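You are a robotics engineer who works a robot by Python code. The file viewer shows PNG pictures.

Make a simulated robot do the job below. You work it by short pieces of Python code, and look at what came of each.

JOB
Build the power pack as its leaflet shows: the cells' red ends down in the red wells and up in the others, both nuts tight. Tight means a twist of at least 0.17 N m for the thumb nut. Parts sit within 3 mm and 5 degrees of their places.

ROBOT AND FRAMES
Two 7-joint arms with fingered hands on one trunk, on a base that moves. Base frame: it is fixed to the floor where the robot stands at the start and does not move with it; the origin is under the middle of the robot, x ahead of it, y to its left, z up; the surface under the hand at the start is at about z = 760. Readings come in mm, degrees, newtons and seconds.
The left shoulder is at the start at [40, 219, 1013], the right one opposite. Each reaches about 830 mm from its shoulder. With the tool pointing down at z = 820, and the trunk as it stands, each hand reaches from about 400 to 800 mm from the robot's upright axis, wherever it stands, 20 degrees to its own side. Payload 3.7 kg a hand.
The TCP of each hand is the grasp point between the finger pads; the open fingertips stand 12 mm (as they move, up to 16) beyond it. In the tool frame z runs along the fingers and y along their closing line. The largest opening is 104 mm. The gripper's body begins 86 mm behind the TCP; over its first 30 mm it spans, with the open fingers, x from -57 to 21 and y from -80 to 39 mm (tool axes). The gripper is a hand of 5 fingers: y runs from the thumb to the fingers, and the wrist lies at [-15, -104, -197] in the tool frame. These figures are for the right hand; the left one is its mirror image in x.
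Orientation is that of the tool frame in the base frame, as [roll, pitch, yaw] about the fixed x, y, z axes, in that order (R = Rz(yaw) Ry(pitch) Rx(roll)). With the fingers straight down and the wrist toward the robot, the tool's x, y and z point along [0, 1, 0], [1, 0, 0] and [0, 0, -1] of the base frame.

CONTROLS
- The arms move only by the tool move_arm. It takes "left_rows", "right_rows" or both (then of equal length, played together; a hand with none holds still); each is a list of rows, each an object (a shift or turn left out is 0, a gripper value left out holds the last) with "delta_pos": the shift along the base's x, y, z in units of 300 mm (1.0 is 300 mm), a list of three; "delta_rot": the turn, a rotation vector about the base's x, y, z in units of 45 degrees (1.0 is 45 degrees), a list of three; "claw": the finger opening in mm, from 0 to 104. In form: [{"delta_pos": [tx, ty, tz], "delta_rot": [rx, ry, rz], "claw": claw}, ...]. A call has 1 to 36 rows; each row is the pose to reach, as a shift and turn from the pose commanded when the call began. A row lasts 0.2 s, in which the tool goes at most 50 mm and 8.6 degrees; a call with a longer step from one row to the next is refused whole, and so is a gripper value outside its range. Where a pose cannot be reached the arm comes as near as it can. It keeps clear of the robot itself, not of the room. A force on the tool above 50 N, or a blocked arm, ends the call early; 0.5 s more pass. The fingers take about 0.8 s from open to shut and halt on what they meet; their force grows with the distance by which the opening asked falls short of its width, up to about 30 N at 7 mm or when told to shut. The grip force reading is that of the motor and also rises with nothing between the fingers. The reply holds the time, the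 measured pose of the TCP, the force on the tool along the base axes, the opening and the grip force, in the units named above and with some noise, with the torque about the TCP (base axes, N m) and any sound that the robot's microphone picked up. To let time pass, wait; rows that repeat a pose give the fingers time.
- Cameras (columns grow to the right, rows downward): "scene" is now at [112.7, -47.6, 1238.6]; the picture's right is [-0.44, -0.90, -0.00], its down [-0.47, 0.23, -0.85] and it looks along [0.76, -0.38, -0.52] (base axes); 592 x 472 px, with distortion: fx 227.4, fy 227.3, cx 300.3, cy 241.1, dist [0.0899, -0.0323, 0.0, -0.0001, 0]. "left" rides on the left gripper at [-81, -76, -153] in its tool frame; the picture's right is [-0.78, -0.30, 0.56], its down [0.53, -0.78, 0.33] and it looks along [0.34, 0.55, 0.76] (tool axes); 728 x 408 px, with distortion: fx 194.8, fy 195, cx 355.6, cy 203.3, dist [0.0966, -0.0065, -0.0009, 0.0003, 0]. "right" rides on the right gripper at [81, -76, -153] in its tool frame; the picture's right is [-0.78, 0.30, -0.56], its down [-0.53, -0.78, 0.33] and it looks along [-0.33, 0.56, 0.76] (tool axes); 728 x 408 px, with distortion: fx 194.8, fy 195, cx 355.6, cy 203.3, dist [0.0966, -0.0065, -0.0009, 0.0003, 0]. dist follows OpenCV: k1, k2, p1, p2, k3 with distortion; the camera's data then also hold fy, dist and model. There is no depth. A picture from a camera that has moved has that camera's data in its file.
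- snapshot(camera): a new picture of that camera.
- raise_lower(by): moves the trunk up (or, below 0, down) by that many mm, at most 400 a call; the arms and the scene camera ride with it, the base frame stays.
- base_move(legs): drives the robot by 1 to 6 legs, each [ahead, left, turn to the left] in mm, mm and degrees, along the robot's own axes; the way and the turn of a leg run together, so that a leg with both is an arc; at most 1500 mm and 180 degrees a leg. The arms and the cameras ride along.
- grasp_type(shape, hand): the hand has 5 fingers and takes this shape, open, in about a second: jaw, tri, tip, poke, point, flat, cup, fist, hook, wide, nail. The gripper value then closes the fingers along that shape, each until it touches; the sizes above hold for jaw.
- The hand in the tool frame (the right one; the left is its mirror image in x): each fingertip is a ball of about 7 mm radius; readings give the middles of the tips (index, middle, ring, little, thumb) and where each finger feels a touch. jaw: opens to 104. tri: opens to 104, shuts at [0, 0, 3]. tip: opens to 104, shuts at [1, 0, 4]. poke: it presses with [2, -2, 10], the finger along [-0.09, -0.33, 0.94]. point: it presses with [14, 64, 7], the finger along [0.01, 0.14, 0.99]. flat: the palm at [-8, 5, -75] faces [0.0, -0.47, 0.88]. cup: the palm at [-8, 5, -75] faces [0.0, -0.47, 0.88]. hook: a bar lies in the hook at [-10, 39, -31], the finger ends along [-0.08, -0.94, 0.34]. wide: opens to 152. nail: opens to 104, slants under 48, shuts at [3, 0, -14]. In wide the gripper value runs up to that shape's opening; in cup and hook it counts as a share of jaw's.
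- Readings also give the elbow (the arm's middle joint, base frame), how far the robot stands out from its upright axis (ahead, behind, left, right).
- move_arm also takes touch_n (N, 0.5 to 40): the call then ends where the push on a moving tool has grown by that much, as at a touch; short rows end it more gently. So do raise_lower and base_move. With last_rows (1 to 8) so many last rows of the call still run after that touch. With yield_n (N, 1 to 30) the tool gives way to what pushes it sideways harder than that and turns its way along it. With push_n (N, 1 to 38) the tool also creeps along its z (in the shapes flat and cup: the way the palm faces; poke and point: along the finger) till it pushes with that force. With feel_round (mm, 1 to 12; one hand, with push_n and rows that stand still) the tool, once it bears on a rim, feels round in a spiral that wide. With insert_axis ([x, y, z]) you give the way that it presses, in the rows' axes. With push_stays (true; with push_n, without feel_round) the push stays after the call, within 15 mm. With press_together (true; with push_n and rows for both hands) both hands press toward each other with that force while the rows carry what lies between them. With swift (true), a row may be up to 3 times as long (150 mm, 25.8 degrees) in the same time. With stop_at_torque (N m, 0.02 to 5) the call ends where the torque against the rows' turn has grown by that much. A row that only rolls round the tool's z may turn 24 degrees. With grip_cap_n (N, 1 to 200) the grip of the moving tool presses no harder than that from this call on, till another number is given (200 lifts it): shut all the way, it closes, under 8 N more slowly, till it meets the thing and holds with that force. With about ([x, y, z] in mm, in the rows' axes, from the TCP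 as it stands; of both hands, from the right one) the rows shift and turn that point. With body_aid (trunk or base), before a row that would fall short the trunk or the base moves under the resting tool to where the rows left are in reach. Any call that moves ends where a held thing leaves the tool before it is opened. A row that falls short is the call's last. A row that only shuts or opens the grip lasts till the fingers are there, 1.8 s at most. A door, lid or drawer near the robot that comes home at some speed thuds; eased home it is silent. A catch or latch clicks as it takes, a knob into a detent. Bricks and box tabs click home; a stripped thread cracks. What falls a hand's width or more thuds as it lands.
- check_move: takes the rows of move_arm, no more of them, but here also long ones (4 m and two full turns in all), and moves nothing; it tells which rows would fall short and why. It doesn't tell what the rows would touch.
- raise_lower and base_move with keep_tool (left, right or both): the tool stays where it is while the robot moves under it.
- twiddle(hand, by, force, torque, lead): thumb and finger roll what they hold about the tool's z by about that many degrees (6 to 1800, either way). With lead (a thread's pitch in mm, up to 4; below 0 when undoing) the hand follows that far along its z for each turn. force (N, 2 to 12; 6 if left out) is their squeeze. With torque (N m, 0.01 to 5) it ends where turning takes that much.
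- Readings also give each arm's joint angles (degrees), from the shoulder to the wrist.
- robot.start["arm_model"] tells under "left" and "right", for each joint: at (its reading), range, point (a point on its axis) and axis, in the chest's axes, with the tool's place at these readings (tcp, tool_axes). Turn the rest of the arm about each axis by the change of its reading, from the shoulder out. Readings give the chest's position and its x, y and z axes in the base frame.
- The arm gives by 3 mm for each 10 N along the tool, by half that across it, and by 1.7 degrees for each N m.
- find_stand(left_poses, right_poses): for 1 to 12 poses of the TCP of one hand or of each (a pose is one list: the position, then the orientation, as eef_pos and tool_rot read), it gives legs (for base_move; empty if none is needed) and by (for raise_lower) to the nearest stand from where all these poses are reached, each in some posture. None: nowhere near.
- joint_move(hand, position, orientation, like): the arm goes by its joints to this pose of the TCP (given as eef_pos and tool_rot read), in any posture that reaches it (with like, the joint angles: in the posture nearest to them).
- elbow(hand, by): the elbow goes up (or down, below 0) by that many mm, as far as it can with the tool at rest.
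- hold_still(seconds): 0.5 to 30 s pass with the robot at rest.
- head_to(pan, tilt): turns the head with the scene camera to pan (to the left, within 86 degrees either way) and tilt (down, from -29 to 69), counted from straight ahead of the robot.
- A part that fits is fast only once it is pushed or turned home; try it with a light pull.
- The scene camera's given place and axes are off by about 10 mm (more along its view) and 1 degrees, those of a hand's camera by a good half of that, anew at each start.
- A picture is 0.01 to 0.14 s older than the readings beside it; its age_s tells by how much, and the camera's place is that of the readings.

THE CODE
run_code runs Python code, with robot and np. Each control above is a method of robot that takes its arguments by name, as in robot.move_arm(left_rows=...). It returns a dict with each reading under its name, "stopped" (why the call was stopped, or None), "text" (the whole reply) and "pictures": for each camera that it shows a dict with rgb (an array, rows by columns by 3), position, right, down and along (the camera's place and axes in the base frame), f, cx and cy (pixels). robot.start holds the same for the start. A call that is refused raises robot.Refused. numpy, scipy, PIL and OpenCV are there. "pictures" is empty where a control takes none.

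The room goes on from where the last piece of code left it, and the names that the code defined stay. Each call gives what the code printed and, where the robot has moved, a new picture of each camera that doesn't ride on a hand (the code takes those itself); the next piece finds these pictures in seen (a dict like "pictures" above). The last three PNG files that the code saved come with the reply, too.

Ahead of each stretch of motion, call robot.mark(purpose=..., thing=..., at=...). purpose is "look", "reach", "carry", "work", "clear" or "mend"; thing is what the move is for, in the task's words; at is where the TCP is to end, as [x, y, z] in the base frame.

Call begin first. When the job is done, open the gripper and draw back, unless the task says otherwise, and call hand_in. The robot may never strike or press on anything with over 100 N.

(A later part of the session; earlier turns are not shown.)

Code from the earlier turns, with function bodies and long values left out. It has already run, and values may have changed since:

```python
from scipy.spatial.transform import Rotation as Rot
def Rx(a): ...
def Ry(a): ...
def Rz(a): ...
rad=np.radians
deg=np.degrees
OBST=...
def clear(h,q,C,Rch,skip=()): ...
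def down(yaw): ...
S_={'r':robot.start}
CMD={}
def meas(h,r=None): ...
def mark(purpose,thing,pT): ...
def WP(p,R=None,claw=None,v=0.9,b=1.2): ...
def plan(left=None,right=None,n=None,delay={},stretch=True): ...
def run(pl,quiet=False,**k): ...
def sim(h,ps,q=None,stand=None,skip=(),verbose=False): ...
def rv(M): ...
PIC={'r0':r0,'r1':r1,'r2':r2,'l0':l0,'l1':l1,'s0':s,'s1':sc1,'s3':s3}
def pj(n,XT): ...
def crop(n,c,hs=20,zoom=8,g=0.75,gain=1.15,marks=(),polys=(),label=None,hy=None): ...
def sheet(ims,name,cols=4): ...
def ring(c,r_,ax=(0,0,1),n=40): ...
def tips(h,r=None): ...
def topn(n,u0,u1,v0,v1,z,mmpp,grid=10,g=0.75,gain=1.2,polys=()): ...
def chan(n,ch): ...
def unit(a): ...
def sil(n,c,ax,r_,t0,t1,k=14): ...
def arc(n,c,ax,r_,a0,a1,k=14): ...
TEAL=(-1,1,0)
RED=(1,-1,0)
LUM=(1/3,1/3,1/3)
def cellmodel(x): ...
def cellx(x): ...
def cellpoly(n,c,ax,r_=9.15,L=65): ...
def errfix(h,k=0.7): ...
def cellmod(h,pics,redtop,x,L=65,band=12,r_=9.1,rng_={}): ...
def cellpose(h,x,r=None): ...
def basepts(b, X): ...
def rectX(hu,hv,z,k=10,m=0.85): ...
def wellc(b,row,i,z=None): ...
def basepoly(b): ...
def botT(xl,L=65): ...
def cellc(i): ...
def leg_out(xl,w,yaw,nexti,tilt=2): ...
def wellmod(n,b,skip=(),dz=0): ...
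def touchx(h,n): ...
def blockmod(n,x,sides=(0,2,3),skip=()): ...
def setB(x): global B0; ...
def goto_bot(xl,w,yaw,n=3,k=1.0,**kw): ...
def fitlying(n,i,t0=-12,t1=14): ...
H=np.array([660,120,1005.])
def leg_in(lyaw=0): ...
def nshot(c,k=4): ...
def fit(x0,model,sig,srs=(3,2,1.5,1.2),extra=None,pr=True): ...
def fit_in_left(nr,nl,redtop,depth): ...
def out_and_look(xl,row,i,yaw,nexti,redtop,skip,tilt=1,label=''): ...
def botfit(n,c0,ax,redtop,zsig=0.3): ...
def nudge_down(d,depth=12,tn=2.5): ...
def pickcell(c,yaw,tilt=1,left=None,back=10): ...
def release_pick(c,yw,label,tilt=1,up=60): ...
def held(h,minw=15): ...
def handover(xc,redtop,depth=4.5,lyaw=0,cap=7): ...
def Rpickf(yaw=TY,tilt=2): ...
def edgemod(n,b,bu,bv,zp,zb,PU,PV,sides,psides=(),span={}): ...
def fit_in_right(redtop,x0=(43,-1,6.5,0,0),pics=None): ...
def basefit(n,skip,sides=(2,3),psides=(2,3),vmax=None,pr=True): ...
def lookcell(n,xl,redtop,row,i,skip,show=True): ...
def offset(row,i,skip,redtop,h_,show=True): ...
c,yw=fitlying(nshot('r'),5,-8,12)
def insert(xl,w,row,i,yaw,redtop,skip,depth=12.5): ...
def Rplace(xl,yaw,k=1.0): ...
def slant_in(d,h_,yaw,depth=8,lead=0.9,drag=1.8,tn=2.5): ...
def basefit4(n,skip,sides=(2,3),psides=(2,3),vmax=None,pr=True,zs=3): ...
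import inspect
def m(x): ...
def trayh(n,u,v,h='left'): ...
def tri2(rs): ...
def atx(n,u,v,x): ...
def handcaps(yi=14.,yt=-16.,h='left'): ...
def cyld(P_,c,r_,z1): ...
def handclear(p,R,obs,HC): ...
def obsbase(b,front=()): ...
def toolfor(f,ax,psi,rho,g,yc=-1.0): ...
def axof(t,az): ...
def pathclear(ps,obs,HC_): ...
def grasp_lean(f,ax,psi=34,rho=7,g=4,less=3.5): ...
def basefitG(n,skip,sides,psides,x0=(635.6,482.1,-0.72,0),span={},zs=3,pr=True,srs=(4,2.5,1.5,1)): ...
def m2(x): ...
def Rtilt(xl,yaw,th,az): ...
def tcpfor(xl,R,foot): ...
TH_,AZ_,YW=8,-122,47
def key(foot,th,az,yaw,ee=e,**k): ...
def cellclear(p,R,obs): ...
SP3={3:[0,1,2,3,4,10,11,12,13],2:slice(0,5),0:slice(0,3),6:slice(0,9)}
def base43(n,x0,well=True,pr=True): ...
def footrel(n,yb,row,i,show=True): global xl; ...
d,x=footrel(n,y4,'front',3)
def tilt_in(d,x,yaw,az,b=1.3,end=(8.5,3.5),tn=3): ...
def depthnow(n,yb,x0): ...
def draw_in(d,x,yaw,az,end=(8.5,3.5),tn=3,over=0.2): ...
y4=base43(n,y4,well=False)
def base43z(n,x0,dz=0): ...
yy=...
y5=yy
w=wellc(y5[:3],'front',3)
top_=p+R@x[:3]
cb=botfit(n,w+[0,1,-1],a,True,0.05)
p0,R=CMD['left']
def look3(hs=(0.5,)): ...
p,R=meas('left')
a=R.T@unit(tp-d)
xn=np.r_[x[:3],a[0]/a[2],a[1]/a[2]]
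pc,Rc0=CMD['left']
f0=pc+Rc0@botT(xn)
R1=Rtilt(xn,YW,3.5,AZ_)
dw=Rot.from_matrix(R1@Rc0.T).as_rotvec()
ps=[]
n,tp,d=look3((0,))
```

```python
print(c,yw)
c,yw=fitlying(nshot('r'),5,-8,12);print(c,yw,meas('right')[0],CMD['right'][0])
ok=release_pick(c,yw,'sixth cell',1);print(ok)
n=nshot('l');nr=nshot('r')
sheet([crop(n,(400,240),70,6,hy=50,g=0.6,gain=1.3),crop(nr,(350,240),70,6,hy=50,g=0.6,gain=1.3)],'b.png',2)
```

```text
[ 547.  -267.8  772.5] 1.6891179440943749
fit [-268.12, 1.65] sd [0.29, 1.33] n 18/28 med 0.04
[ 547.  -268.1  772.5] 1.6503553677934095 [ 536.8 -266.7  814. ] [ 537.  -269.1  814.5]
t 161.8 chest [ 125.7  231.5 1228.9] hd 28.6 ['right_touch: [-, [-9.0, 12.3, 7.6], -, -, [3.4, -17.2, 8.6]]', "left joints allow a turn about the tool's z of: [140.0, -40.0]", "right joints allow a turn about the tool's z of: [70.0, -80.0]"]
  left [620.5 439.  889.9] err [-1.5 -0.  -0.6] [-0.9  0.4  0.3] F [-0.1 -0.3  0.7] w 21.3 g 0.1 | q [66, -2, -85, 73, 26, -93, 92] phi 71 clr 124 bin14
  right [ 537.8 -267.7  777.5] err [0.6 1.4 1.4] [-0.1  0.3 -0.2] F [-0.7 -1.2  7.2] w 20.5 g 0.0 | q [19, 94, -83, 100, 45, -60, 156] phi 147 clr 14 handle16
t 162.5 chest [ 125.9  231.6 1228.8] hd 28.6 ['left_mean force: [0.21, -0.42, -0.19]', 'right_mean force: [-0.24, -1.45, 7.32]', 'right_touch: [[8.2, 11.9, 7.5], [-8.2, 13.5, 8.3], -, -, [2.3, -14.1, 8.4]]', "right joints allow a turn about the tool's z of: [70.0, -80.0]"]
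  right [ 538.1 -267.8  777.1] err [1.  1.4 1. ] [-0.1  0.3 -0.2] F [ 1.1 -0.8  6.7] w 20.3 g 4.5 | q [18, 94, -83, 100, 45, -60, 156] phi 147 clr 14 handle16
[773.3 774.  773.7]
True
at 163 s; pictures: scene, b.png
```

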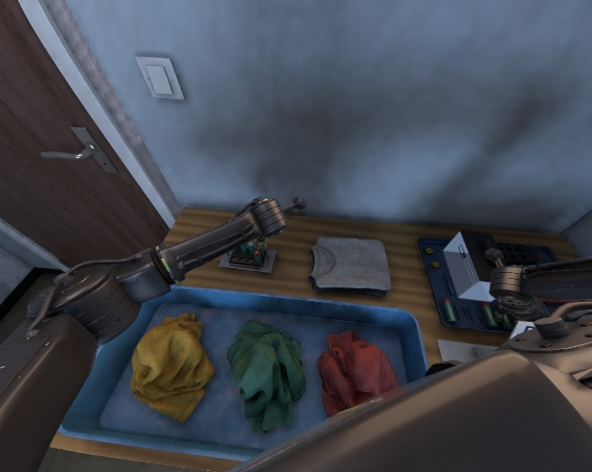

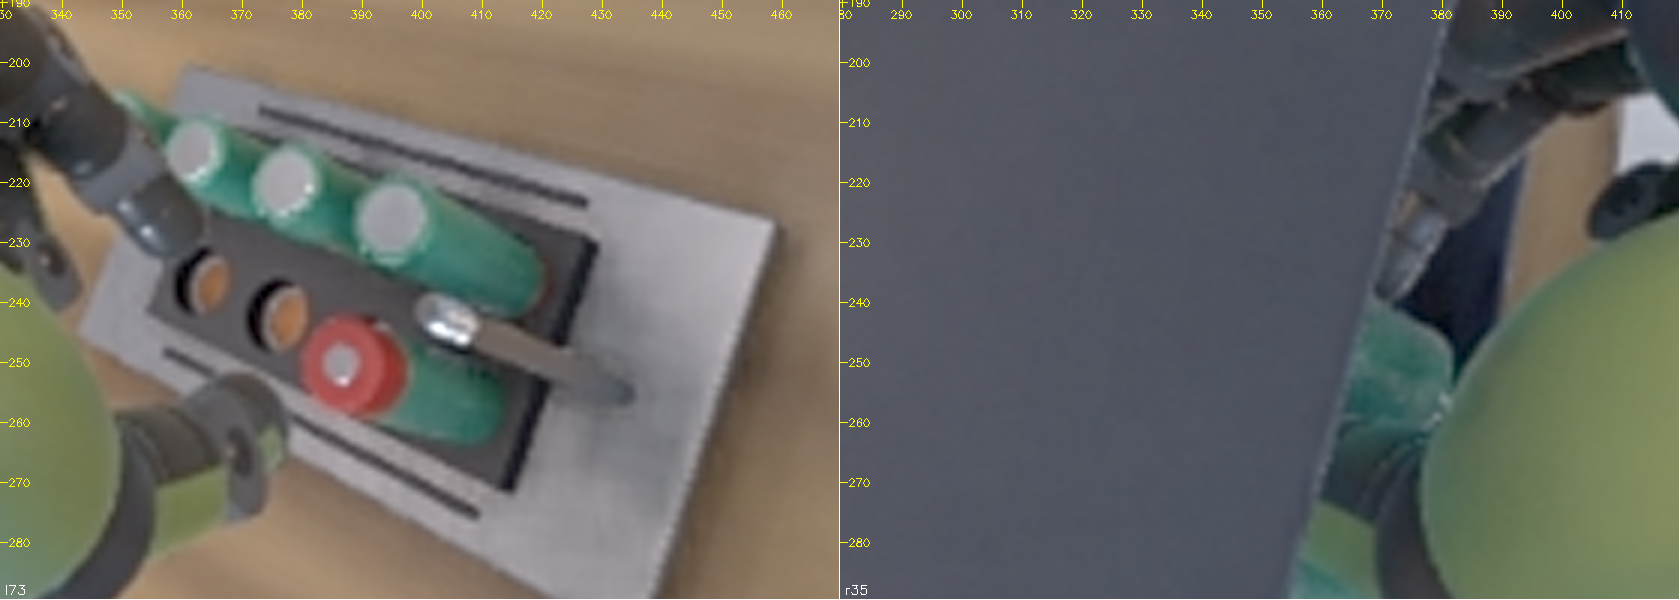

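```python
for k in PIC:
    rd=PIC[k].get('read')
    if k[0]=='r' and rd and rd['right_eef_pos'][2]<790: print(k,meas('right',rd)[0],rd['right_force'],rd['right_width'],rd.get('right_touch'),rd['right_fingertips'][:2],rd['right_fingertips'][4],tips('right',rd)[[0,1,4],2])
s=nshot('s',6)
sheet([crop(nr,(380,260),50,8,hy=50,g=0.5,gain=1.5,marks=pj(nr,tips('right')[[0,1,4]])),crop(s,(505,305),50,8,hy=50,g=0.5,gain=1.5)],'b.png',2)
```

```text
r4 [ 534.5 -167.   783.3] [-0.2, 0.1, 0.8] 17.5 [None, [-9.0, 30.6, 2.3], None, None, None] [[9.3, 16.4, 3.4], [-9.1, 15.3, 2.3]] [0.2, -17.8, 3.6] [779.3 781.4 779.8]
r6 [ 539.1 -168.7  778.4] [0.9, 0.5, 5.0] 21.5 [None, [-8.8, 26.2, 5.1], None, None, [3.1, -20.5, 7.5]] [[7.9, 16.5, 2.5], [-9.1, 15.7, 3.3]] [0.2, -16.7, 2.2] [777.7 777.3 774.2]
r7 [ 539.1 -168.6  778.7] [0.4, 1.5, 7.1] 10.4 [[8.0, 7.9, 5.2], [-8.4, 12.0, 4.6], None, None, [0.5, -11.4, 7.1]] [[7.3, 13.6, 4.3], [-7.9, 12.7, 4.2]] [0.2, -14.5, 3.1] [775.8 776.3 773.9]
r15 [ 534.8 -203.1  779.3] [-0.2, -0.6, -0.5] 12.4 [[9.2, 8.3, 5.1], [-8.2, 7.9, 4.9], None, None, [0.3, -9.0, 6.3]] [[8.9, 12.9, 3.7], [-8.7, 13.2, 4.3]] [0.1, -14.5, 3.6] [776.9 776.9 774. ]
r30 [ 536.9 -375.1  778.1] [0.5, -0.6, 4.8] 13.8 [[8.7, 9.3, 6.4], [-6.6, 9.8, 9.1], None, None, [0.1, -11.8, 5.5]] [[9.3, 12.3, 3.7], [-8.3, 12.5, 3.2]] [-0.5, -16.0, 3.1] [774.6 775.9 774.2]
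r35 [ 538.1 -267.8  777.1] [0.7, -1.2, 6.7] 20.3 [[8.2, 11.9, 7.5], [-8.2, 13.5, 8.3], None, None, [2.3, -14.1, 8.4]] [[7.8, 16.5, 4.5], [-9.4, 17.0, 4.2]] [0.0, -14.5, 2.6] [773.3 774.  773.7]
at 163 s; pictures: b.png
```

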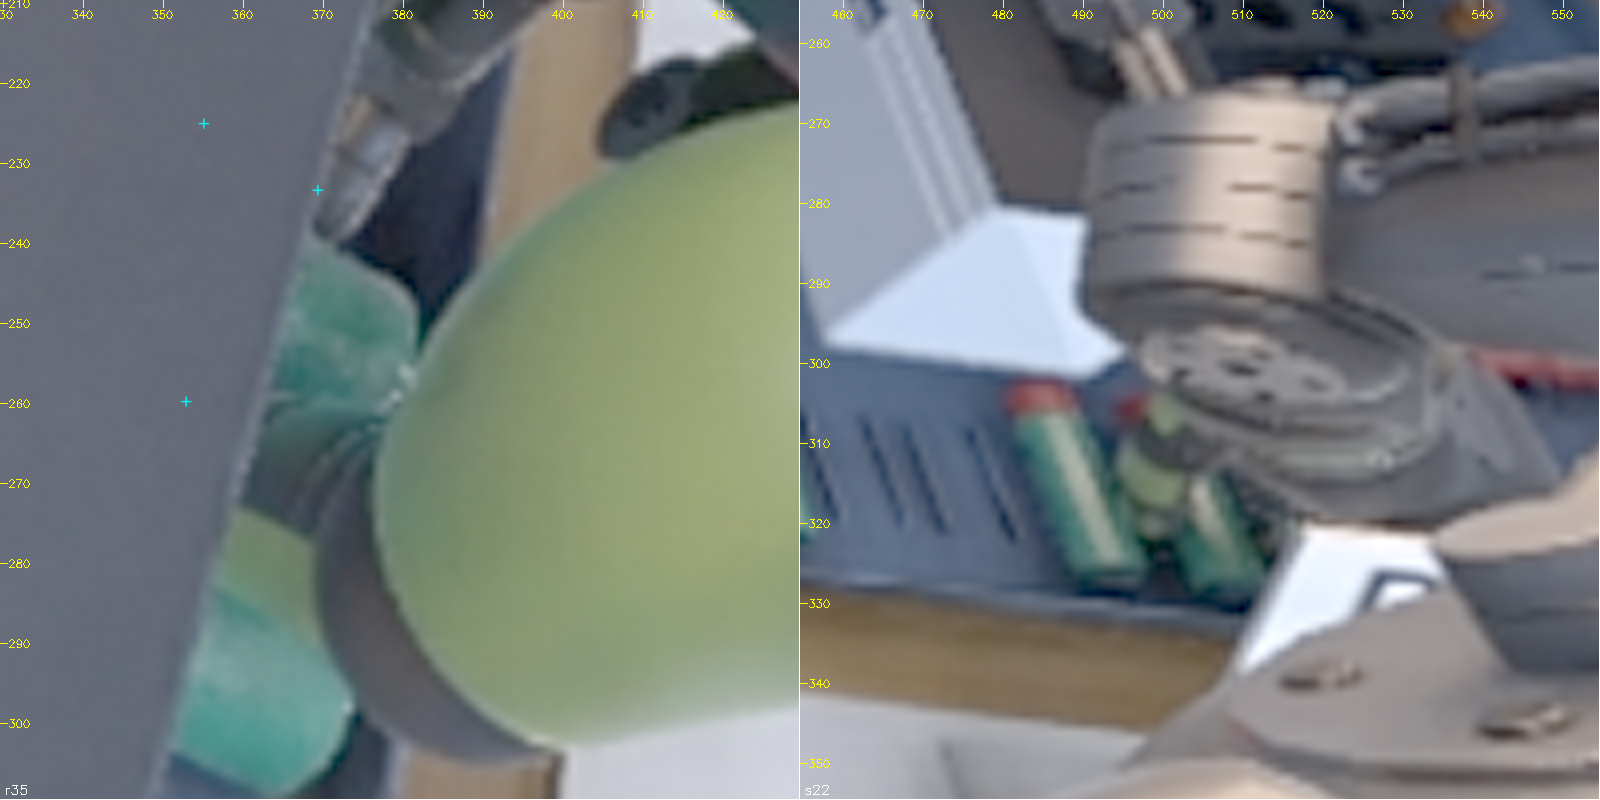

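```python
p0,R=CMD['right']
r=run({'right':[(p0+[0,0,1.8],R,None)]*2})
print(r['right_fingertips'],tips('right')[[0,1,4],2])
```

```text
t 163.1 chest [ 124.9  230.9 1229.1] hd 28.6 ['right_touch: [[8.0, 12.0, 7.1], [-9.1, 13.1, 8.7], -, -, [-0.7, -10.1, 5.5]]', "right joints allow a turn about the tool's z of: [70.0, -80.0]"]
  right [ 537.9 -267.9  777.5] err [ 0.7  1.2 -0.4] [-0.1  0.5 -0.2] F [ 0.  -1.4  3.8] w 19.6 g 4.3 | q [18, 95, -83, 100, 45, -60, 156] phi 147 clr 15 handle16
[[7.8, 16.5, 4.5], [-9.3, 15.6, 2.4], [-24.8, -7.3, -62.2], [-36.1, -8.1, -66.5], [0.0, -14.5, 2.6]] [773.7 776.2 774.1]
at 163 s; pictures: scene
```

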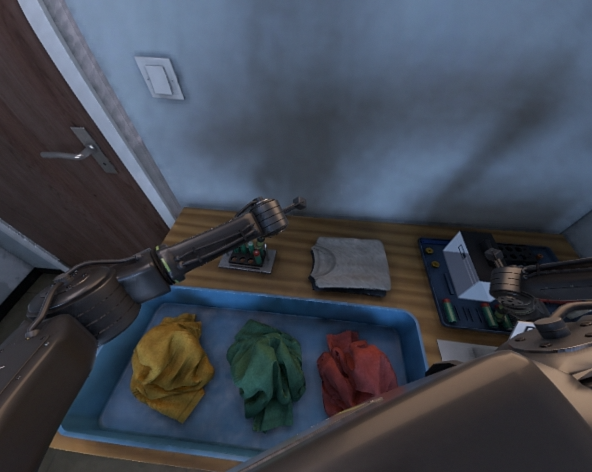

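```python
p0,R=CMD['right']
r=run({'right':[(p0+[0,0.5,1.6],R,None)]*2})
print(r['right_fingertips'],tips('right')[[0,1,4],2])
```

```text
t 163.7 chest [ 125.7  230.3 1229.8] hd 28.6 ['right_touch: [[7.9, 12.1, 8.0], [-5.8, 12.8, 9.1], -, -, [-0.3, -7.8, 4.3]]', "right joints allow a turn about the tool's z of: [70.0, -80.0]"]
  right [ 537.4 -268.8  777.5] err [ 0.2 -0.1 -2. ] [ 0.1  0.4 -0.3] F [ 0.3 -1.8  0.8] w 19.1 g 4.8 | q [19, 95, -83, 100, 45, -60, 156] phi 147 clr 16 handle16
[[7.8, 16.5, 4.5], [-9.2, 16.5, 3.8], [-25.3, -5.3, -64.1], [-37.5, -6.1, -69.5], [0.0, -14.5, 2.6]] [773.7 774.8 774.2]
at 164 s; pictures: scene
```

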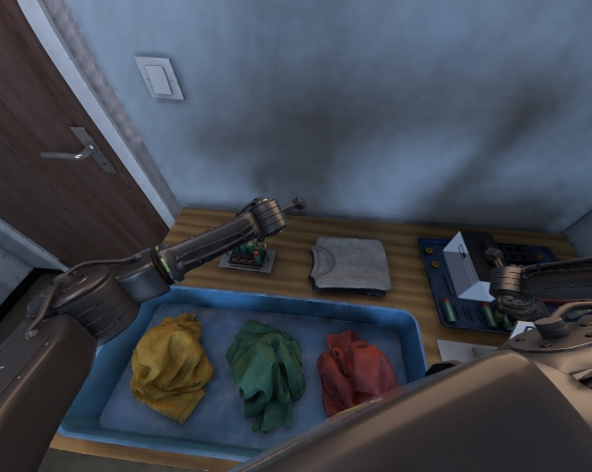

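```python
p0,R=CMD['right'];th=np.array([0,-14.5,2.6]);R1=Rx(rad(-2.5))@R;p1=p0+R@th-R1@th+[0,0,0.8]
sim('right',[(p1,R1,None)])
r=run({'right':[(p1,R1,None)]*2})
print(r['right_fingertips'],tips('right')[[0,1,4],2])
```

```text
sim right 1 rows: clr 19 handle16 @0 lim 15@0 err 0.0 dq 3 end [19, 94, -83, 101, 43, -63, 157] phi 146
t 165.1 chest [ 125.6  230.7 1229.8] hd 28.6 ['right_touch: [[7.9, 10.6, 4.9], [-8.7, 9.2, 4.3], -, -, [0.0, -7.7, 3.3]]', "right joints allow a turn about the tool's z of: [60.0, -80.0]"]
  right [ 535.8 -266.5  778.8] err [-1.4  1.9 -2.1] [-0.1  0.1 -0.3] F [ 0.2 -0.  -0.4] w 18.5 g 5.3 | q [19, 94, -83, 101, 43, -64, 158] phi 146 clr 19 handle16
[[9.3, 16.2, 4.9], [-9.7, 15.7, 3.8], [-25.3, -5.3, -64.1], [-37.5, -6.1, -69.5], [0.0, -14.5, 2.6]] [775.3 776.8 774.8]
at 165 s; pictures: scene
```

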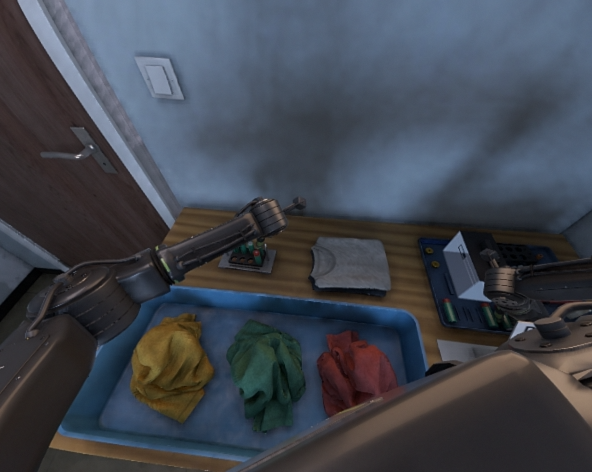

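```python
pl=leg_in();mark('carry','sixth cell to the left hand',H)
r=run(pl)
xc=fit_in_right(True)
```

```text
sim right 21 rows: clr 25 handle16 @0 lim 13@15 err 0.1 dq 5 end [32, 103, -58, 126, 35, -18, 111] phi 113
 sim left 21 rows: clr 127 bin14 @0 lim 13@20 err 0.1 dq 4 end [61, -10, -65, 72, 57, -47, 58] phi 50
STOPPED: stopped in row 6 (right hand): the held thing left the tool; the commanded pose is now the measured one
t 166.7 chest [ 128.4  231.2 1228.2] hd 28.6 ["left joints allow a turn about the tool's z of: [140.0, -50.0]", "right joints allow a turn about the tool's z of: [50.0, -360.0]", 'stopped in row 6 (right hand): the held thing left the tool; the commanded pose is now the measured one']
  left [624.7 413.9 955.9] err [0. 0. 0.] [0. 0. 0.] F [-0.3 -0.   0.2] w 22.7 g 0.0 | q [76, -2, -86, 79, 36, -95, 94] phi 78 clr 179 bin15
  right [ 542.3 -257.9  881.8] err [0. 0. 0.] [0. 0. 0.] F [ 0.2 -0.6 -0.1] w 2.8 g 0.1 | q [22, 110, -77, 115, 51, -69, 150] phi 141 clr 67 leaf12
fit [43.0, -0.8, 6.15, -0.0, 0.0, 0.0, 0.0, 0.0, 11.0] sd [4.0, 1.72, 2.2, 0.04, 0.04, 0.8, 0.8, 0.8, 1.0] n 0/139 med nan
at 167 s; pictures: scene, a.png
```

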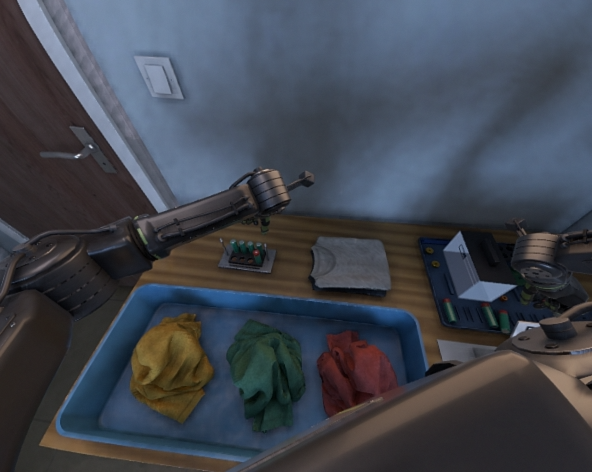

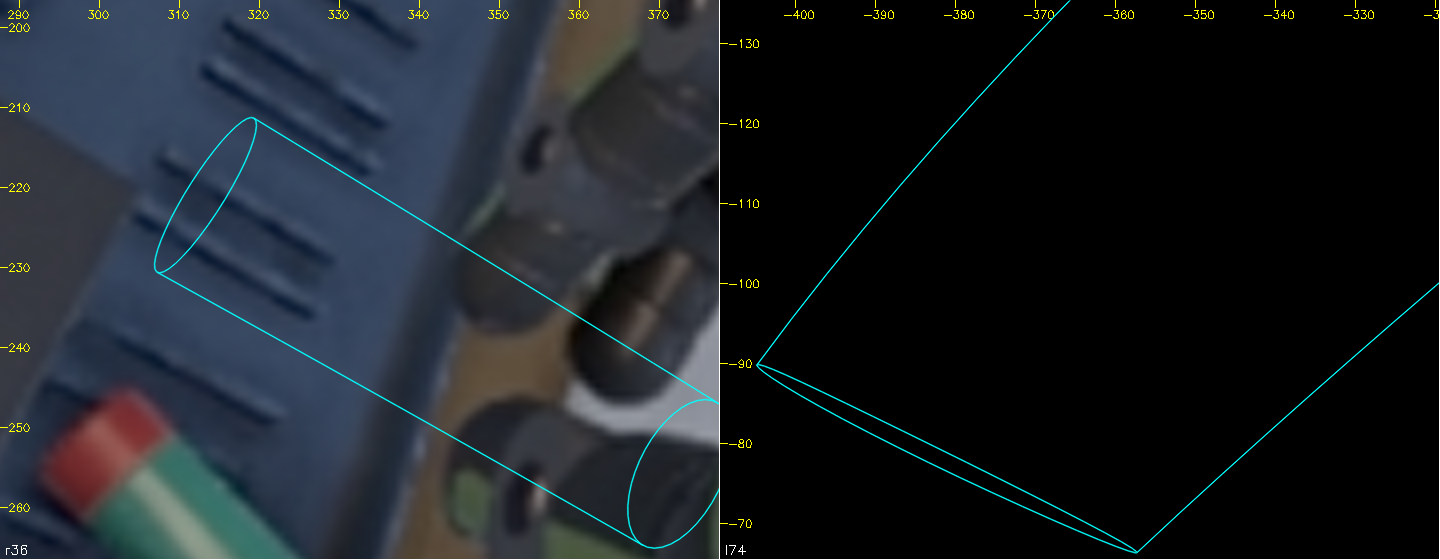

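```python
print(S_['r']['text'][-400:])
n=nshot('r',6);s=nshot('s',6)
sheet([topn(n,490,620,-400,-110,773,0.25)],'a.png',1)
sheet([crop(n,(330,270),110,4,hy=100,g=0.6,gain=1.4),crop(s,(495,305),55,8,hy=50,g=0.5,gain=1.5)],'b.png',2)
```

```text
.0, -360.0]
trunk travel left (down, up): [-466.0, 6.0]
robot x, y, heading: [210.7, 158.3, 3.9]
stands out: [572.0, 293.0, 270.0, 673.0]
chest position: [213.5, 156.0, 1228.2]
chest axes: [[0.9978, 0.066, -0.0022], [-0.0659, 0.9978, 0.0037], [0.0024, -0.0035, 1.0]]
head pan, tilt: [-22.0, 51.9]
stopped in row 6 (right hand): the held thing left the tool; the commanded pose is now the measured one
at 167 s; pictures: a.png, b.png
```

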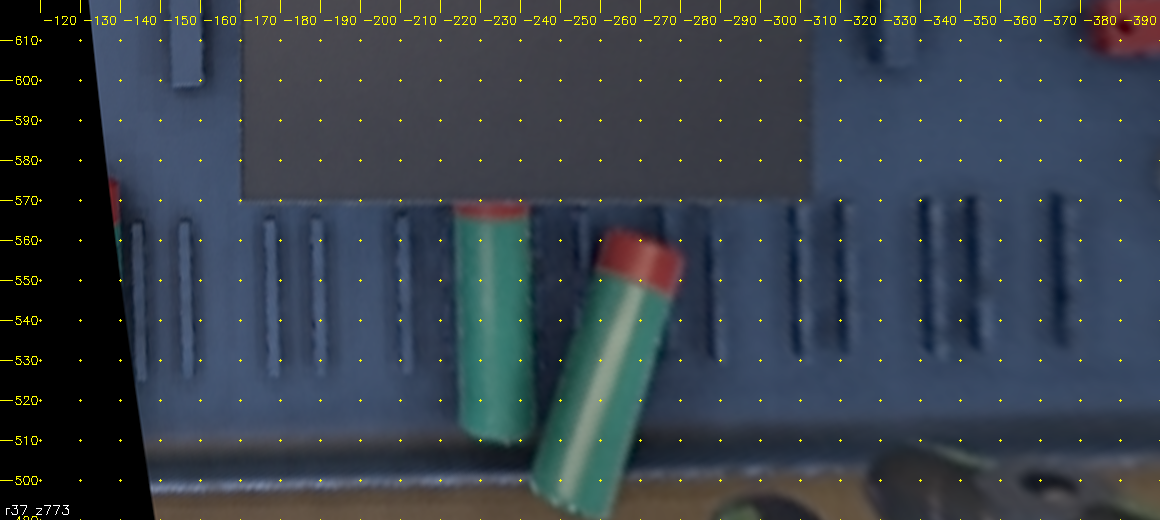

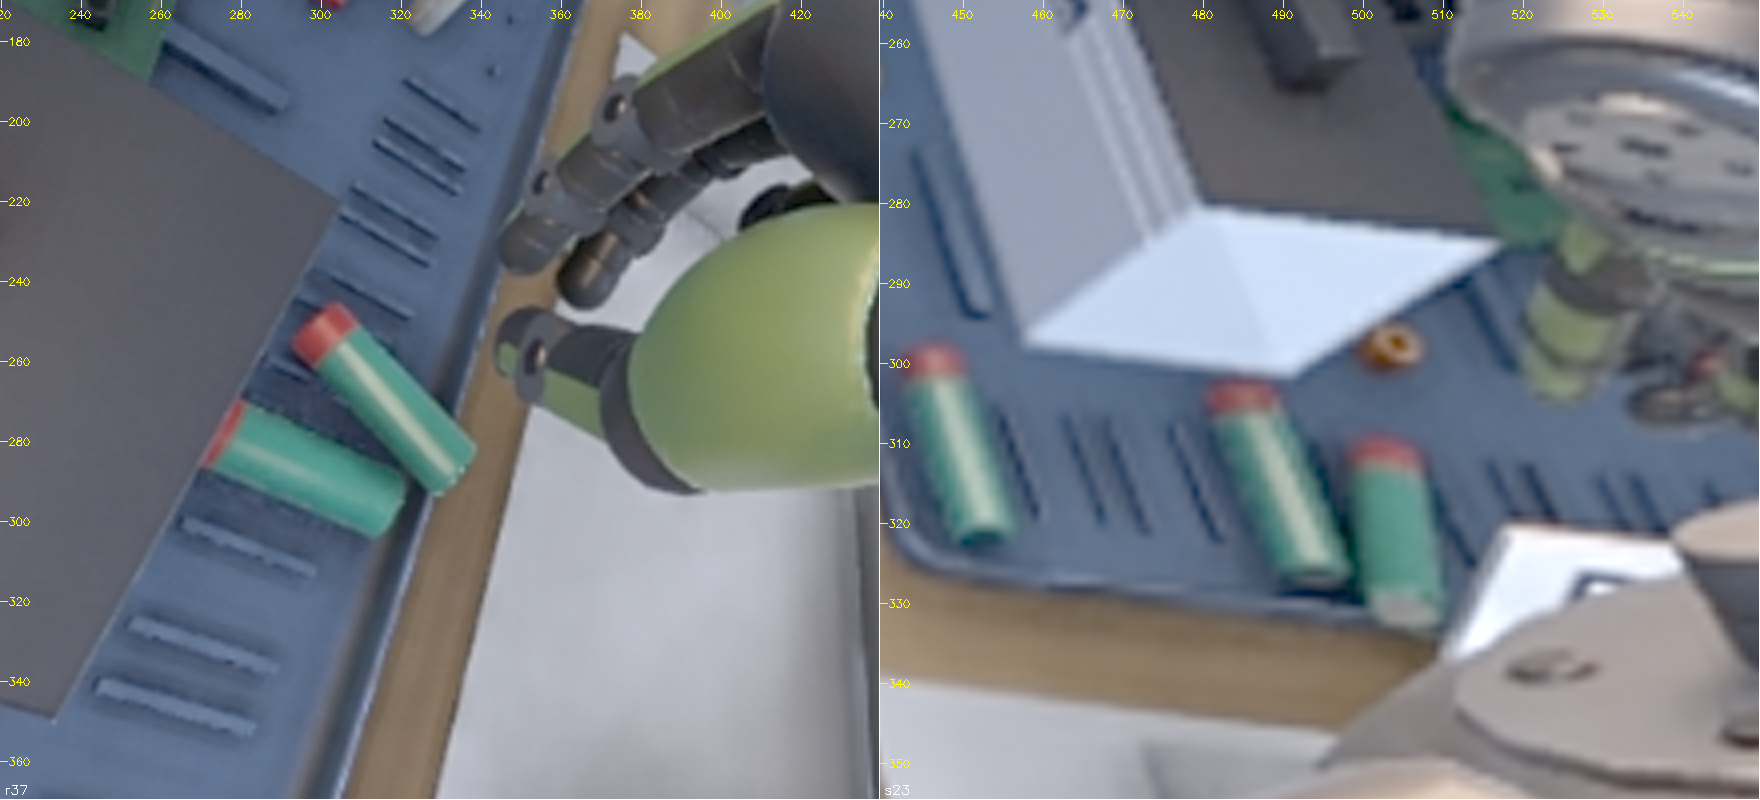

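```python
def lyingmod(n,x,t0=-30,t1=19,ends=True):
    c=np.array(x[:3]);ax=Rz(rad(x[3]))@Ry(rad(x[4]))@[1,0,0]
    o=[(n,X,Xo,TEAL,1,10) for X,Xo in sil(n,c,ax,9.1,t0,t1,16)]
    if ends:
        o+=[(n,X,Xo,RED,1,10) for X,Xo in sil(n,c,ax,9.1,24,31,5)]
        X,Xo=arc(n,c+ax*21.6,ax,9.1,-60,60);o.append((n,X,X-ax,RED,1,20))
        X,Xo=arc(n,c+ax*32.2,ax,9.0,-60,60);o.append((n,X,X+ax,RED,1,15))
        X,Xo=arc(n,c-ax*32.2,ax,9.0,-60,60);o.append((n,X,X-ax,TEAL,1,8))
    return o
n='r37'
x5=fit([528,-262,781,-14,10],lambda x:lyingmod(n,x),[5,5,4,6,6],srs=(5,3,2,1.2))
def lyax(x): return Rz(rad(x[3]))@Ry(rad(x[4]))@[1,0,0]
a5=lyax(x5);print(x5[:3]+a5*32.5,x5[:3]-a5*32.5)
x4=fit([545,-233,773,2,0],lambda x:lyingmod(n,x,-28,15,False)+lyingmod(n,x)[-1:],[5,5,.7,6,1],srs=(5,3,2,1.2));a4=lyax(x4)
sheet([crop(n,(305,275),50,10,hy=45,g=0.6,gain=1.4,polys=cellpoly(n,x5[:3]+a5*32.5,a5)+cellpoly(n,x4[:3]+a4*32.5,a4)),crop(s,(495,315),30,15,hy=30,g=0.5,gain=1.5,polys=cellpoly(s,x5[:3]+a5*32.5,a5)+cellpoly(s,x4[:3]+a4*32.5,a4))],'b.png',2)
```

```text
fit [530.24, -259.38, 779.22, -21.7, 9.88] sd [0.62, 0.43, 1.13, 1.53, 2.96] n 84/84 med 0.08
[ 560.  -271.2  773.6] [ 500.5 -247.5  784.8]
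fit [546.08, -233.37, 772.76, 2.01, -0.11] sd [0.42, 0.32, 0.69, 1.01, 0.99] n 46/46 med 0.22
at 167 s; pictures: b.png
```

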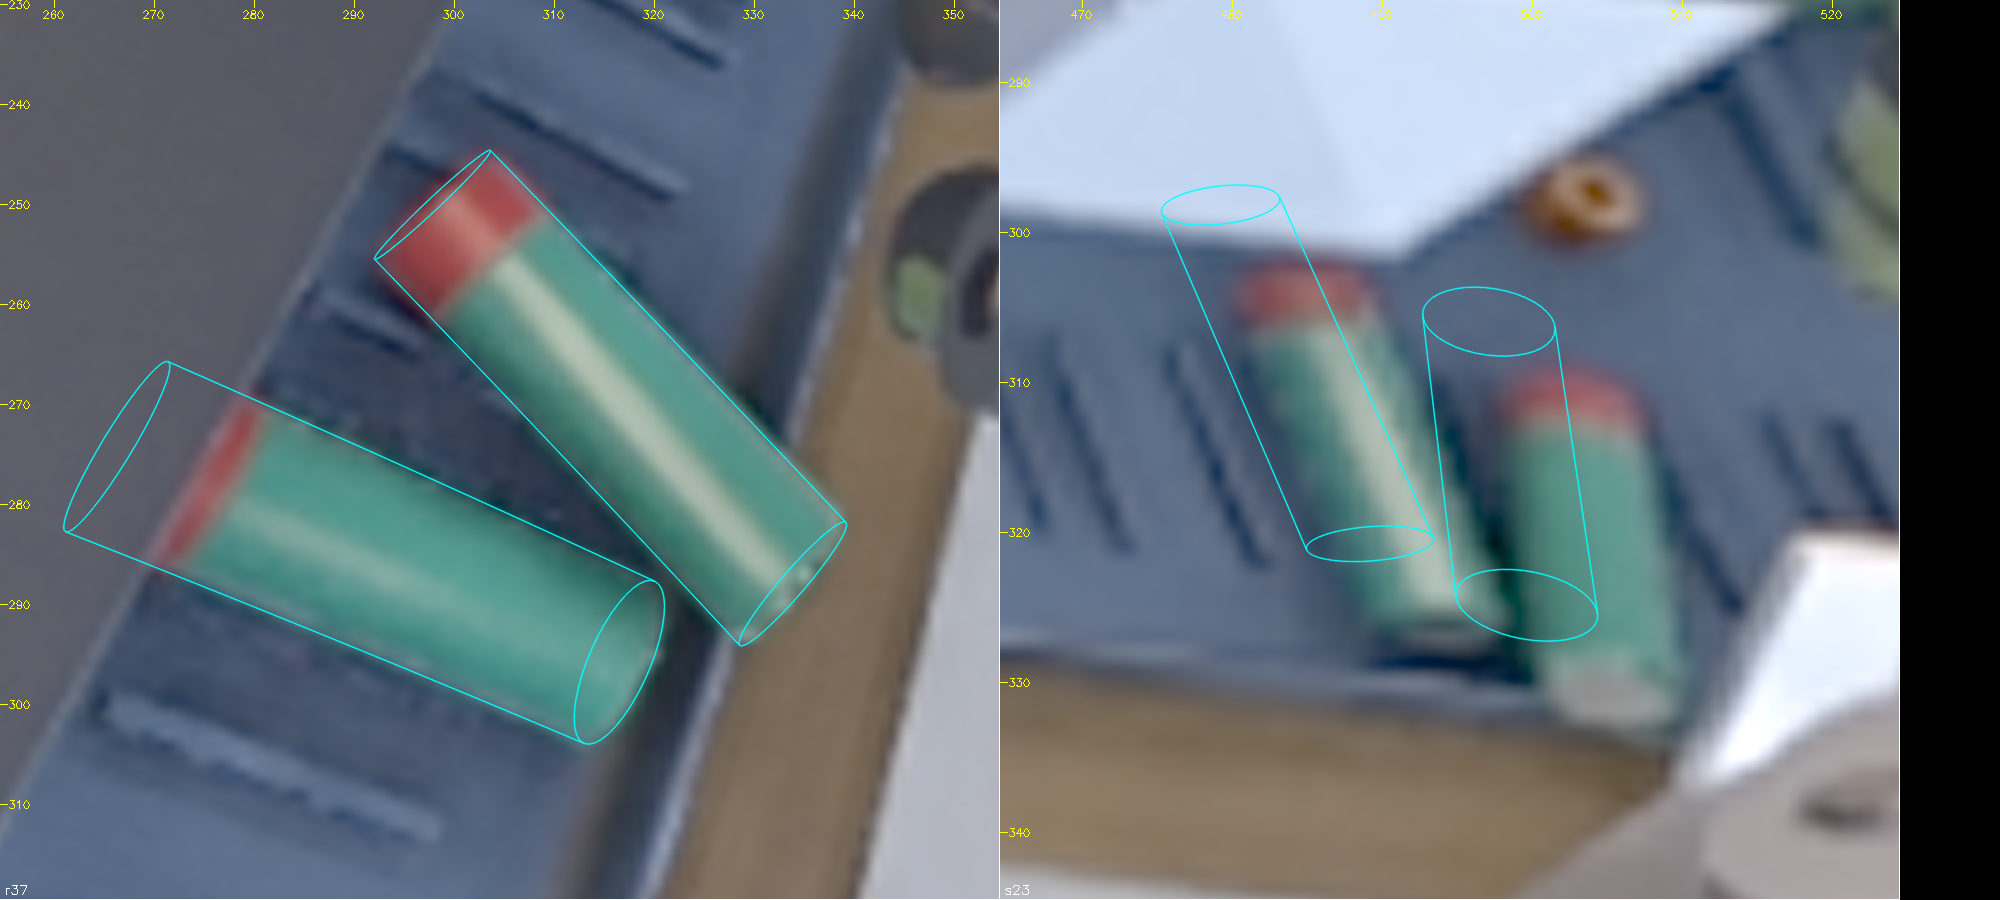

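```python
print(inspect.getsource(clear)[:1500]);print(OBST)
for yaw_,tl,ro in ((-6,4,-3),(-3,5,0),(0,5,0),(-6,5,3),(0,7,0)):
    Rq=Rz(rad(yaw_))@Ry(rad(tl))@Rx(rad(ro))@down(-90)
    g=np.array([524,-249.5,779.5])-Rq@[0,-22,2.7]
    print(yaw_,tl,ro,g,end=' ');sim('right',plan(right=[WP(g+[0,13,35],Rq),WP(g+[-2,13.5,11.5]),WP(g)])['right'])
```

```text
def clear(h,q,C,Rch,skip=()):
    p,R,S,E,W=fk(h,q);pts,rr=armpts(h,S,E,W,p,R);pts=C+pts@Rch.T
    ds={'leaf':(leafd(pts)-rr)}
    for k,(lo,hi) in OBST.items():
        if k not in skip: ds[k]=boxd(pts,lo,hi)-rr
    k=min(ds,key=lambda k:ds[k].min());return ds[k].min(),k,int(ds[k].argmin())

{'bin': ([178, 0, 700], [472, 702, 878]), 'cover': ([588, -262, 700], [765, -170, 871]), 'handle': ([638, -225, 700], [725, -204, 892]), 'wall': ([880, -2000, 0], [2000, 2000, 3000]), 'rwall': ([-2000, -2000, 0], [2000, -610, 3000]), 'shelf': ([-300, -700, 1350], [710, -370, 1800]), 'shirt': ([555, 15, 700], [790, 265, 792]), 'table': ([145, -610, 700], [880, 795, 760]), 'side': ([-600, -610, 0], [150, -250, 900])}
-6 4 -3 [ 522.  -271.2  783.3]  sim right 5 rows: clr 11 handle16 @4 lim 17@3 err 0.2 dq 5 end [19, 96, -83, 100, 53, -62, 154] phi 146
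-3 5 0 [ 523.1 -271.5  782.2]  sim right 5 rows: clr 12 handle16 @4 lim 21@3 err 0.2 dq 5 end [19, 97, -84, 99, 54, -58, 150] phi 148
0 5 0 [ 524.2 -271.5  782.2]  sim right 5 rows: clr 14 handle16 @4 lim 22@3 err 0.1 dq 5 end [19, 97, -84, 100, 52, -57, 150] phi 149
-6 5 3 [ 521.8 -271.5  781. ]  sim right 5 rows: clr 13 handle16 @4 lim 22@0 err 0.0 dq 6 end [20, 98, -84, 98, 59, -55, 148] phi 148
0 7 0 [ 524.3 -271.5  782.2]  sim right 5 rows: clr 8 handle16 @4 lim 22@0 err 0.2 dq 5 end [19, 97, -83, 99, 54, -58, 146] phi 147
at 167 s; pictures: none, as the robot has not moved
```

```python
Rq=Rz(rad(-3))@Ry(rad(5))@down(-90);g=np.array([524,-249.5,779.5])-Rq@[0,-22,2.7]
mark('mend','sixth cell, fallen into the tray',g)
r=run(plan(right=[WP(g+[-2,13.5,36],Rq,29,v=0.5)]))
n=nshot('r',6)
x5b=fit(x5,lambda x:lyingmod(n,x,-30,5,False)+lyingmod(n,x)[-1:],[4,4,.5,1,1],srs=(5,3,2,1.2))
x4b=fit(x4+np.r_[x5b[:3]-x5[:3],0,0],lambda x:lyingmod(n,x,-25,-5,False),[.5,4,.3,1,.3],srs=(4,3,2,1.2))
print(tips('right')[[0,1,4]])
sheet([crop(n,(345,255),55,10,hy=45,g=0.6,gain=1.4,polys=cellpoly(n,x5b[:3]+a5*32.5,a5)+cellpoly(n,x4b[:3]+a4*32.5,a4))],'b.png',1)
```

```text
t 168.0 chest [ 125.8  230.4 1228.8] hd 28.6 ["right joints allow a turn about the tool's z of: [70.0, -80.0]"]
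  right [ 518.9 -256.8  819.1] err [-2.2  1.1  0.9] [-0.1 -0.1  0. ] F [ 0.1  0.  -0.7] w 26.6 g 0.0 | q [20, 102, -81, 107, 56, -62, 150] phi 145 clr 48 cover15
fit [531.52, -260.44, 779.19, -21.79, 9.83] sd [0.71, 0.34, 0.49, 0.74, 0.93] n 33/46 med 0.04
fit [547.35, -233.95, 772.69, 1.82, -0.13] sd [0.5, 0.26, 0.3, 0.81, 0.3] n 32/32 med 0.11
[[ 525.6 -278.7  814.3]
 [ 508.  -277.9  815.7]
 [ 520.2 -235.2  816.2]]
at 168 s; pictures: scene, b.png
```

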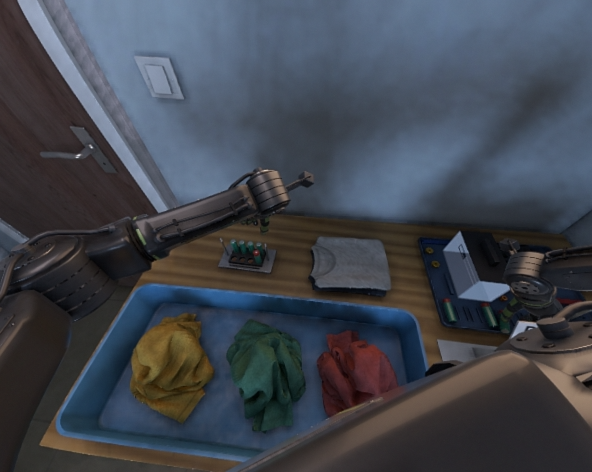

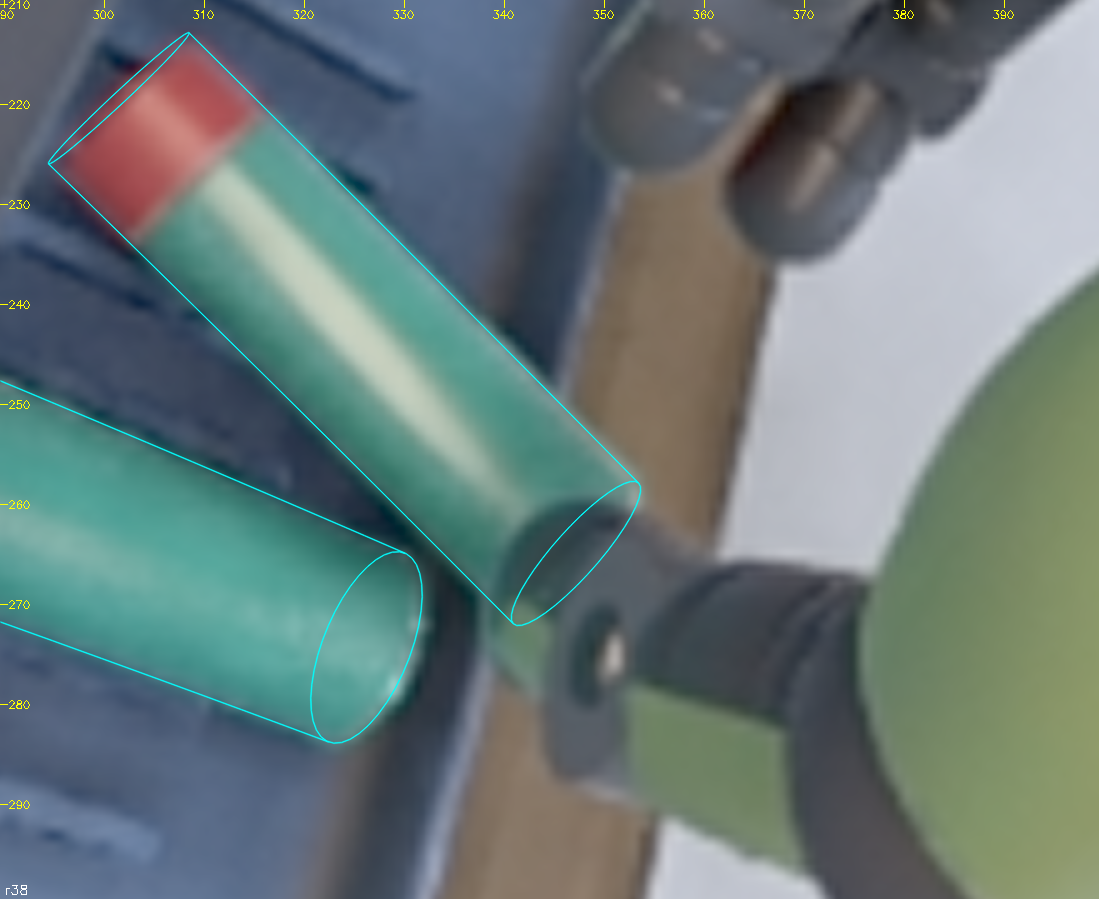

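```python
t0=tips('right')[4];p0,R=CMD['right']
ps=[(p0+np.array(t)-t0,R,None) for t in ((522,-237,803),(523,-238.5,791),(524,-245,786.5),(525,-249,783),(525,-251,779.5))]
r=run({'right':ps},touch_n=4)
print(tips('right')[[0,1,4]])
n=nshot('r',6);s=nshot('s',4)
sheet([crop(n,(355,250),50,8,hy=50,g=0.5,gain=1.5),crop(s,(500,312),40,10,hy=40,g=0.5,gain=1.5)],'b.png',2)
```

```text
STOPPED: stopped in row 3 (right hand): the force on the tool changed by as much as was asked; the commanded pose now lies on the row's line, as far along as the tool got
t 169.9 chest [ 125.5  230.7 1228.8] hd 28.6 ['right_touch: [-, -, -, -, [3.2, -26.5, 12.0]]', "right joints allow a turn about the tool's z of: [80.0, -80.0]", "stopped in row 3 (right hand): the force on the tool changed by as much as was asked; the commanded pose now lies on the row's line, as far along as the tool got"]
  right [ 521.5 -260.7  793.7] err [0. 0. 0.] [0. 0. 0.] F [-0.5  0.6  2.2] w 27.5 g 0.1 | q [20, 98, -82, 102, 54, -60, 151] phi 146 clr 26 handle16
[[ 528.3 -282.5  788.8]
 [ 510.7 -281.8  790.2]
 [ 521.9 -238.3  791.4]]
at 170 s; pictures: scene, b.png
```

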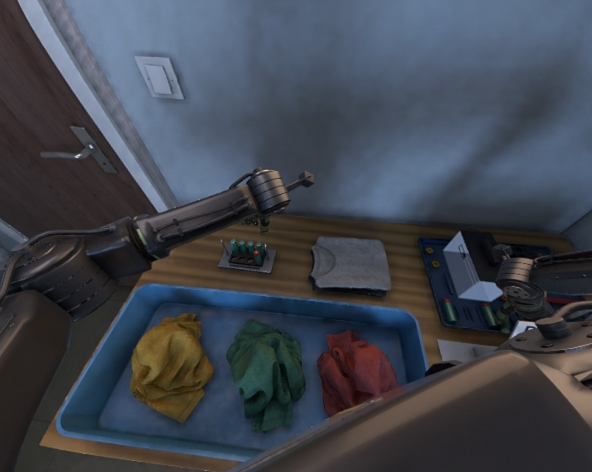

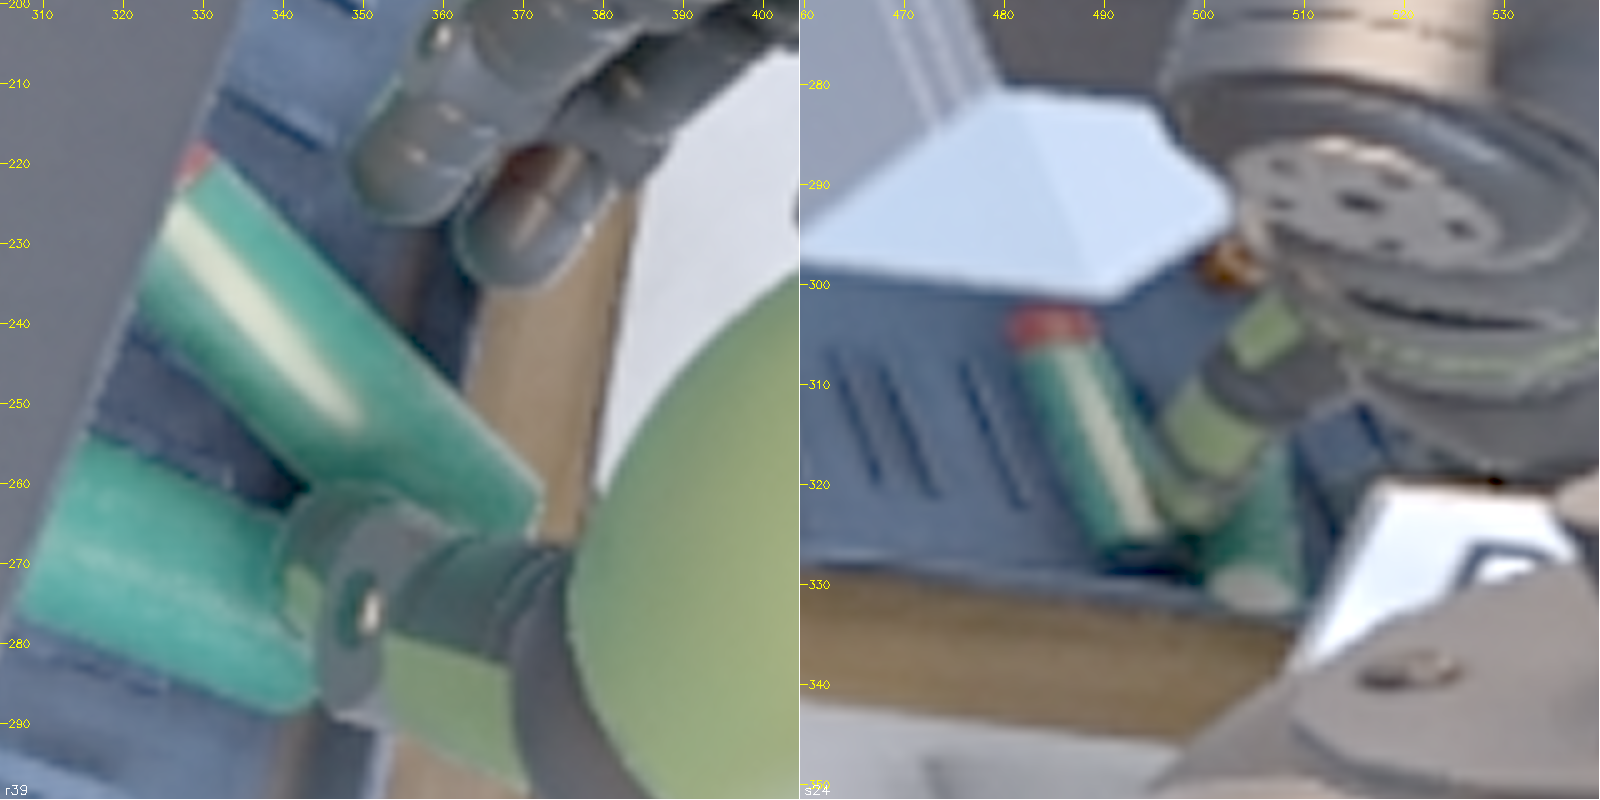

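```python
t0=tips('right')[4];p0,R=CMD['right'];R2=Rx(rad(-2.5))@R;th=np.array([0,-22.3,2.7]);o=p0+R@th-t0
def byth(t,R_,cl): return WP(np.array(t)+o-R_@(th+[0,(29-cl)/2,0]),R_,cl,v=0.14,b=0.06)
wps=[byth((510,-234,793),R,29),byth((508,-233,787.3),R,29),byth((507.5,-251,788),R2,29),byth((516,-250.5,785),R2,27),byth((523,-249.8,781.3),R2,24)]
pl=plan(right=wps);sim('right',pl['right'])
r=run(pl,touch_n=5)
print(tips('right')[[0,1,4]])
n=nshot('r',6);s=nshot('s',4)
sheet([crop(n,(355,250),50,8,hy=50,g=0.5,gain=1.5),crop(s,(500,312),40,10,hy=40,g=0.5,gain=1.5)],'b.png',2)
```

```text
sim right 8 rows: clr 13 handle16 @7 lim 18@4 err 0.1 dq 1 end [19, 96, -82, 100, 52, -62, 152] phi 146
STOPPED: stopped in row 4 (right hand): the force on the tool changed by as much as was asked; the commanded pose now lies on the row's line, as far along as the tool got
t 171.3 chest [ 125.8  230.4 1228.7] hd 28.6 ["right joints allow a turn about the tool's z of: [70.0, -80.0]", "stopped in row 4 (right hand): the force on the tool changed by as much as was asked; the commanded pose now lies on the row's line, as far along as the tool got"]
  right [ 510.6 -258.6  793.2] err [0. 0. 0.] [0. 0. 0.] F [-0.6 -0.2  0.5] w 29.5 g 0.1 | q [19, 99, -83, 105, 53, -60, 154] phi 148 clr 32 handle16
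[[ 517.2 -280.5  788.4]
 [ 499.7 -279.7  789.8]
 [ 512.3 -235.6  790.4]]
at 171 s; pictures: scene, b.png
```

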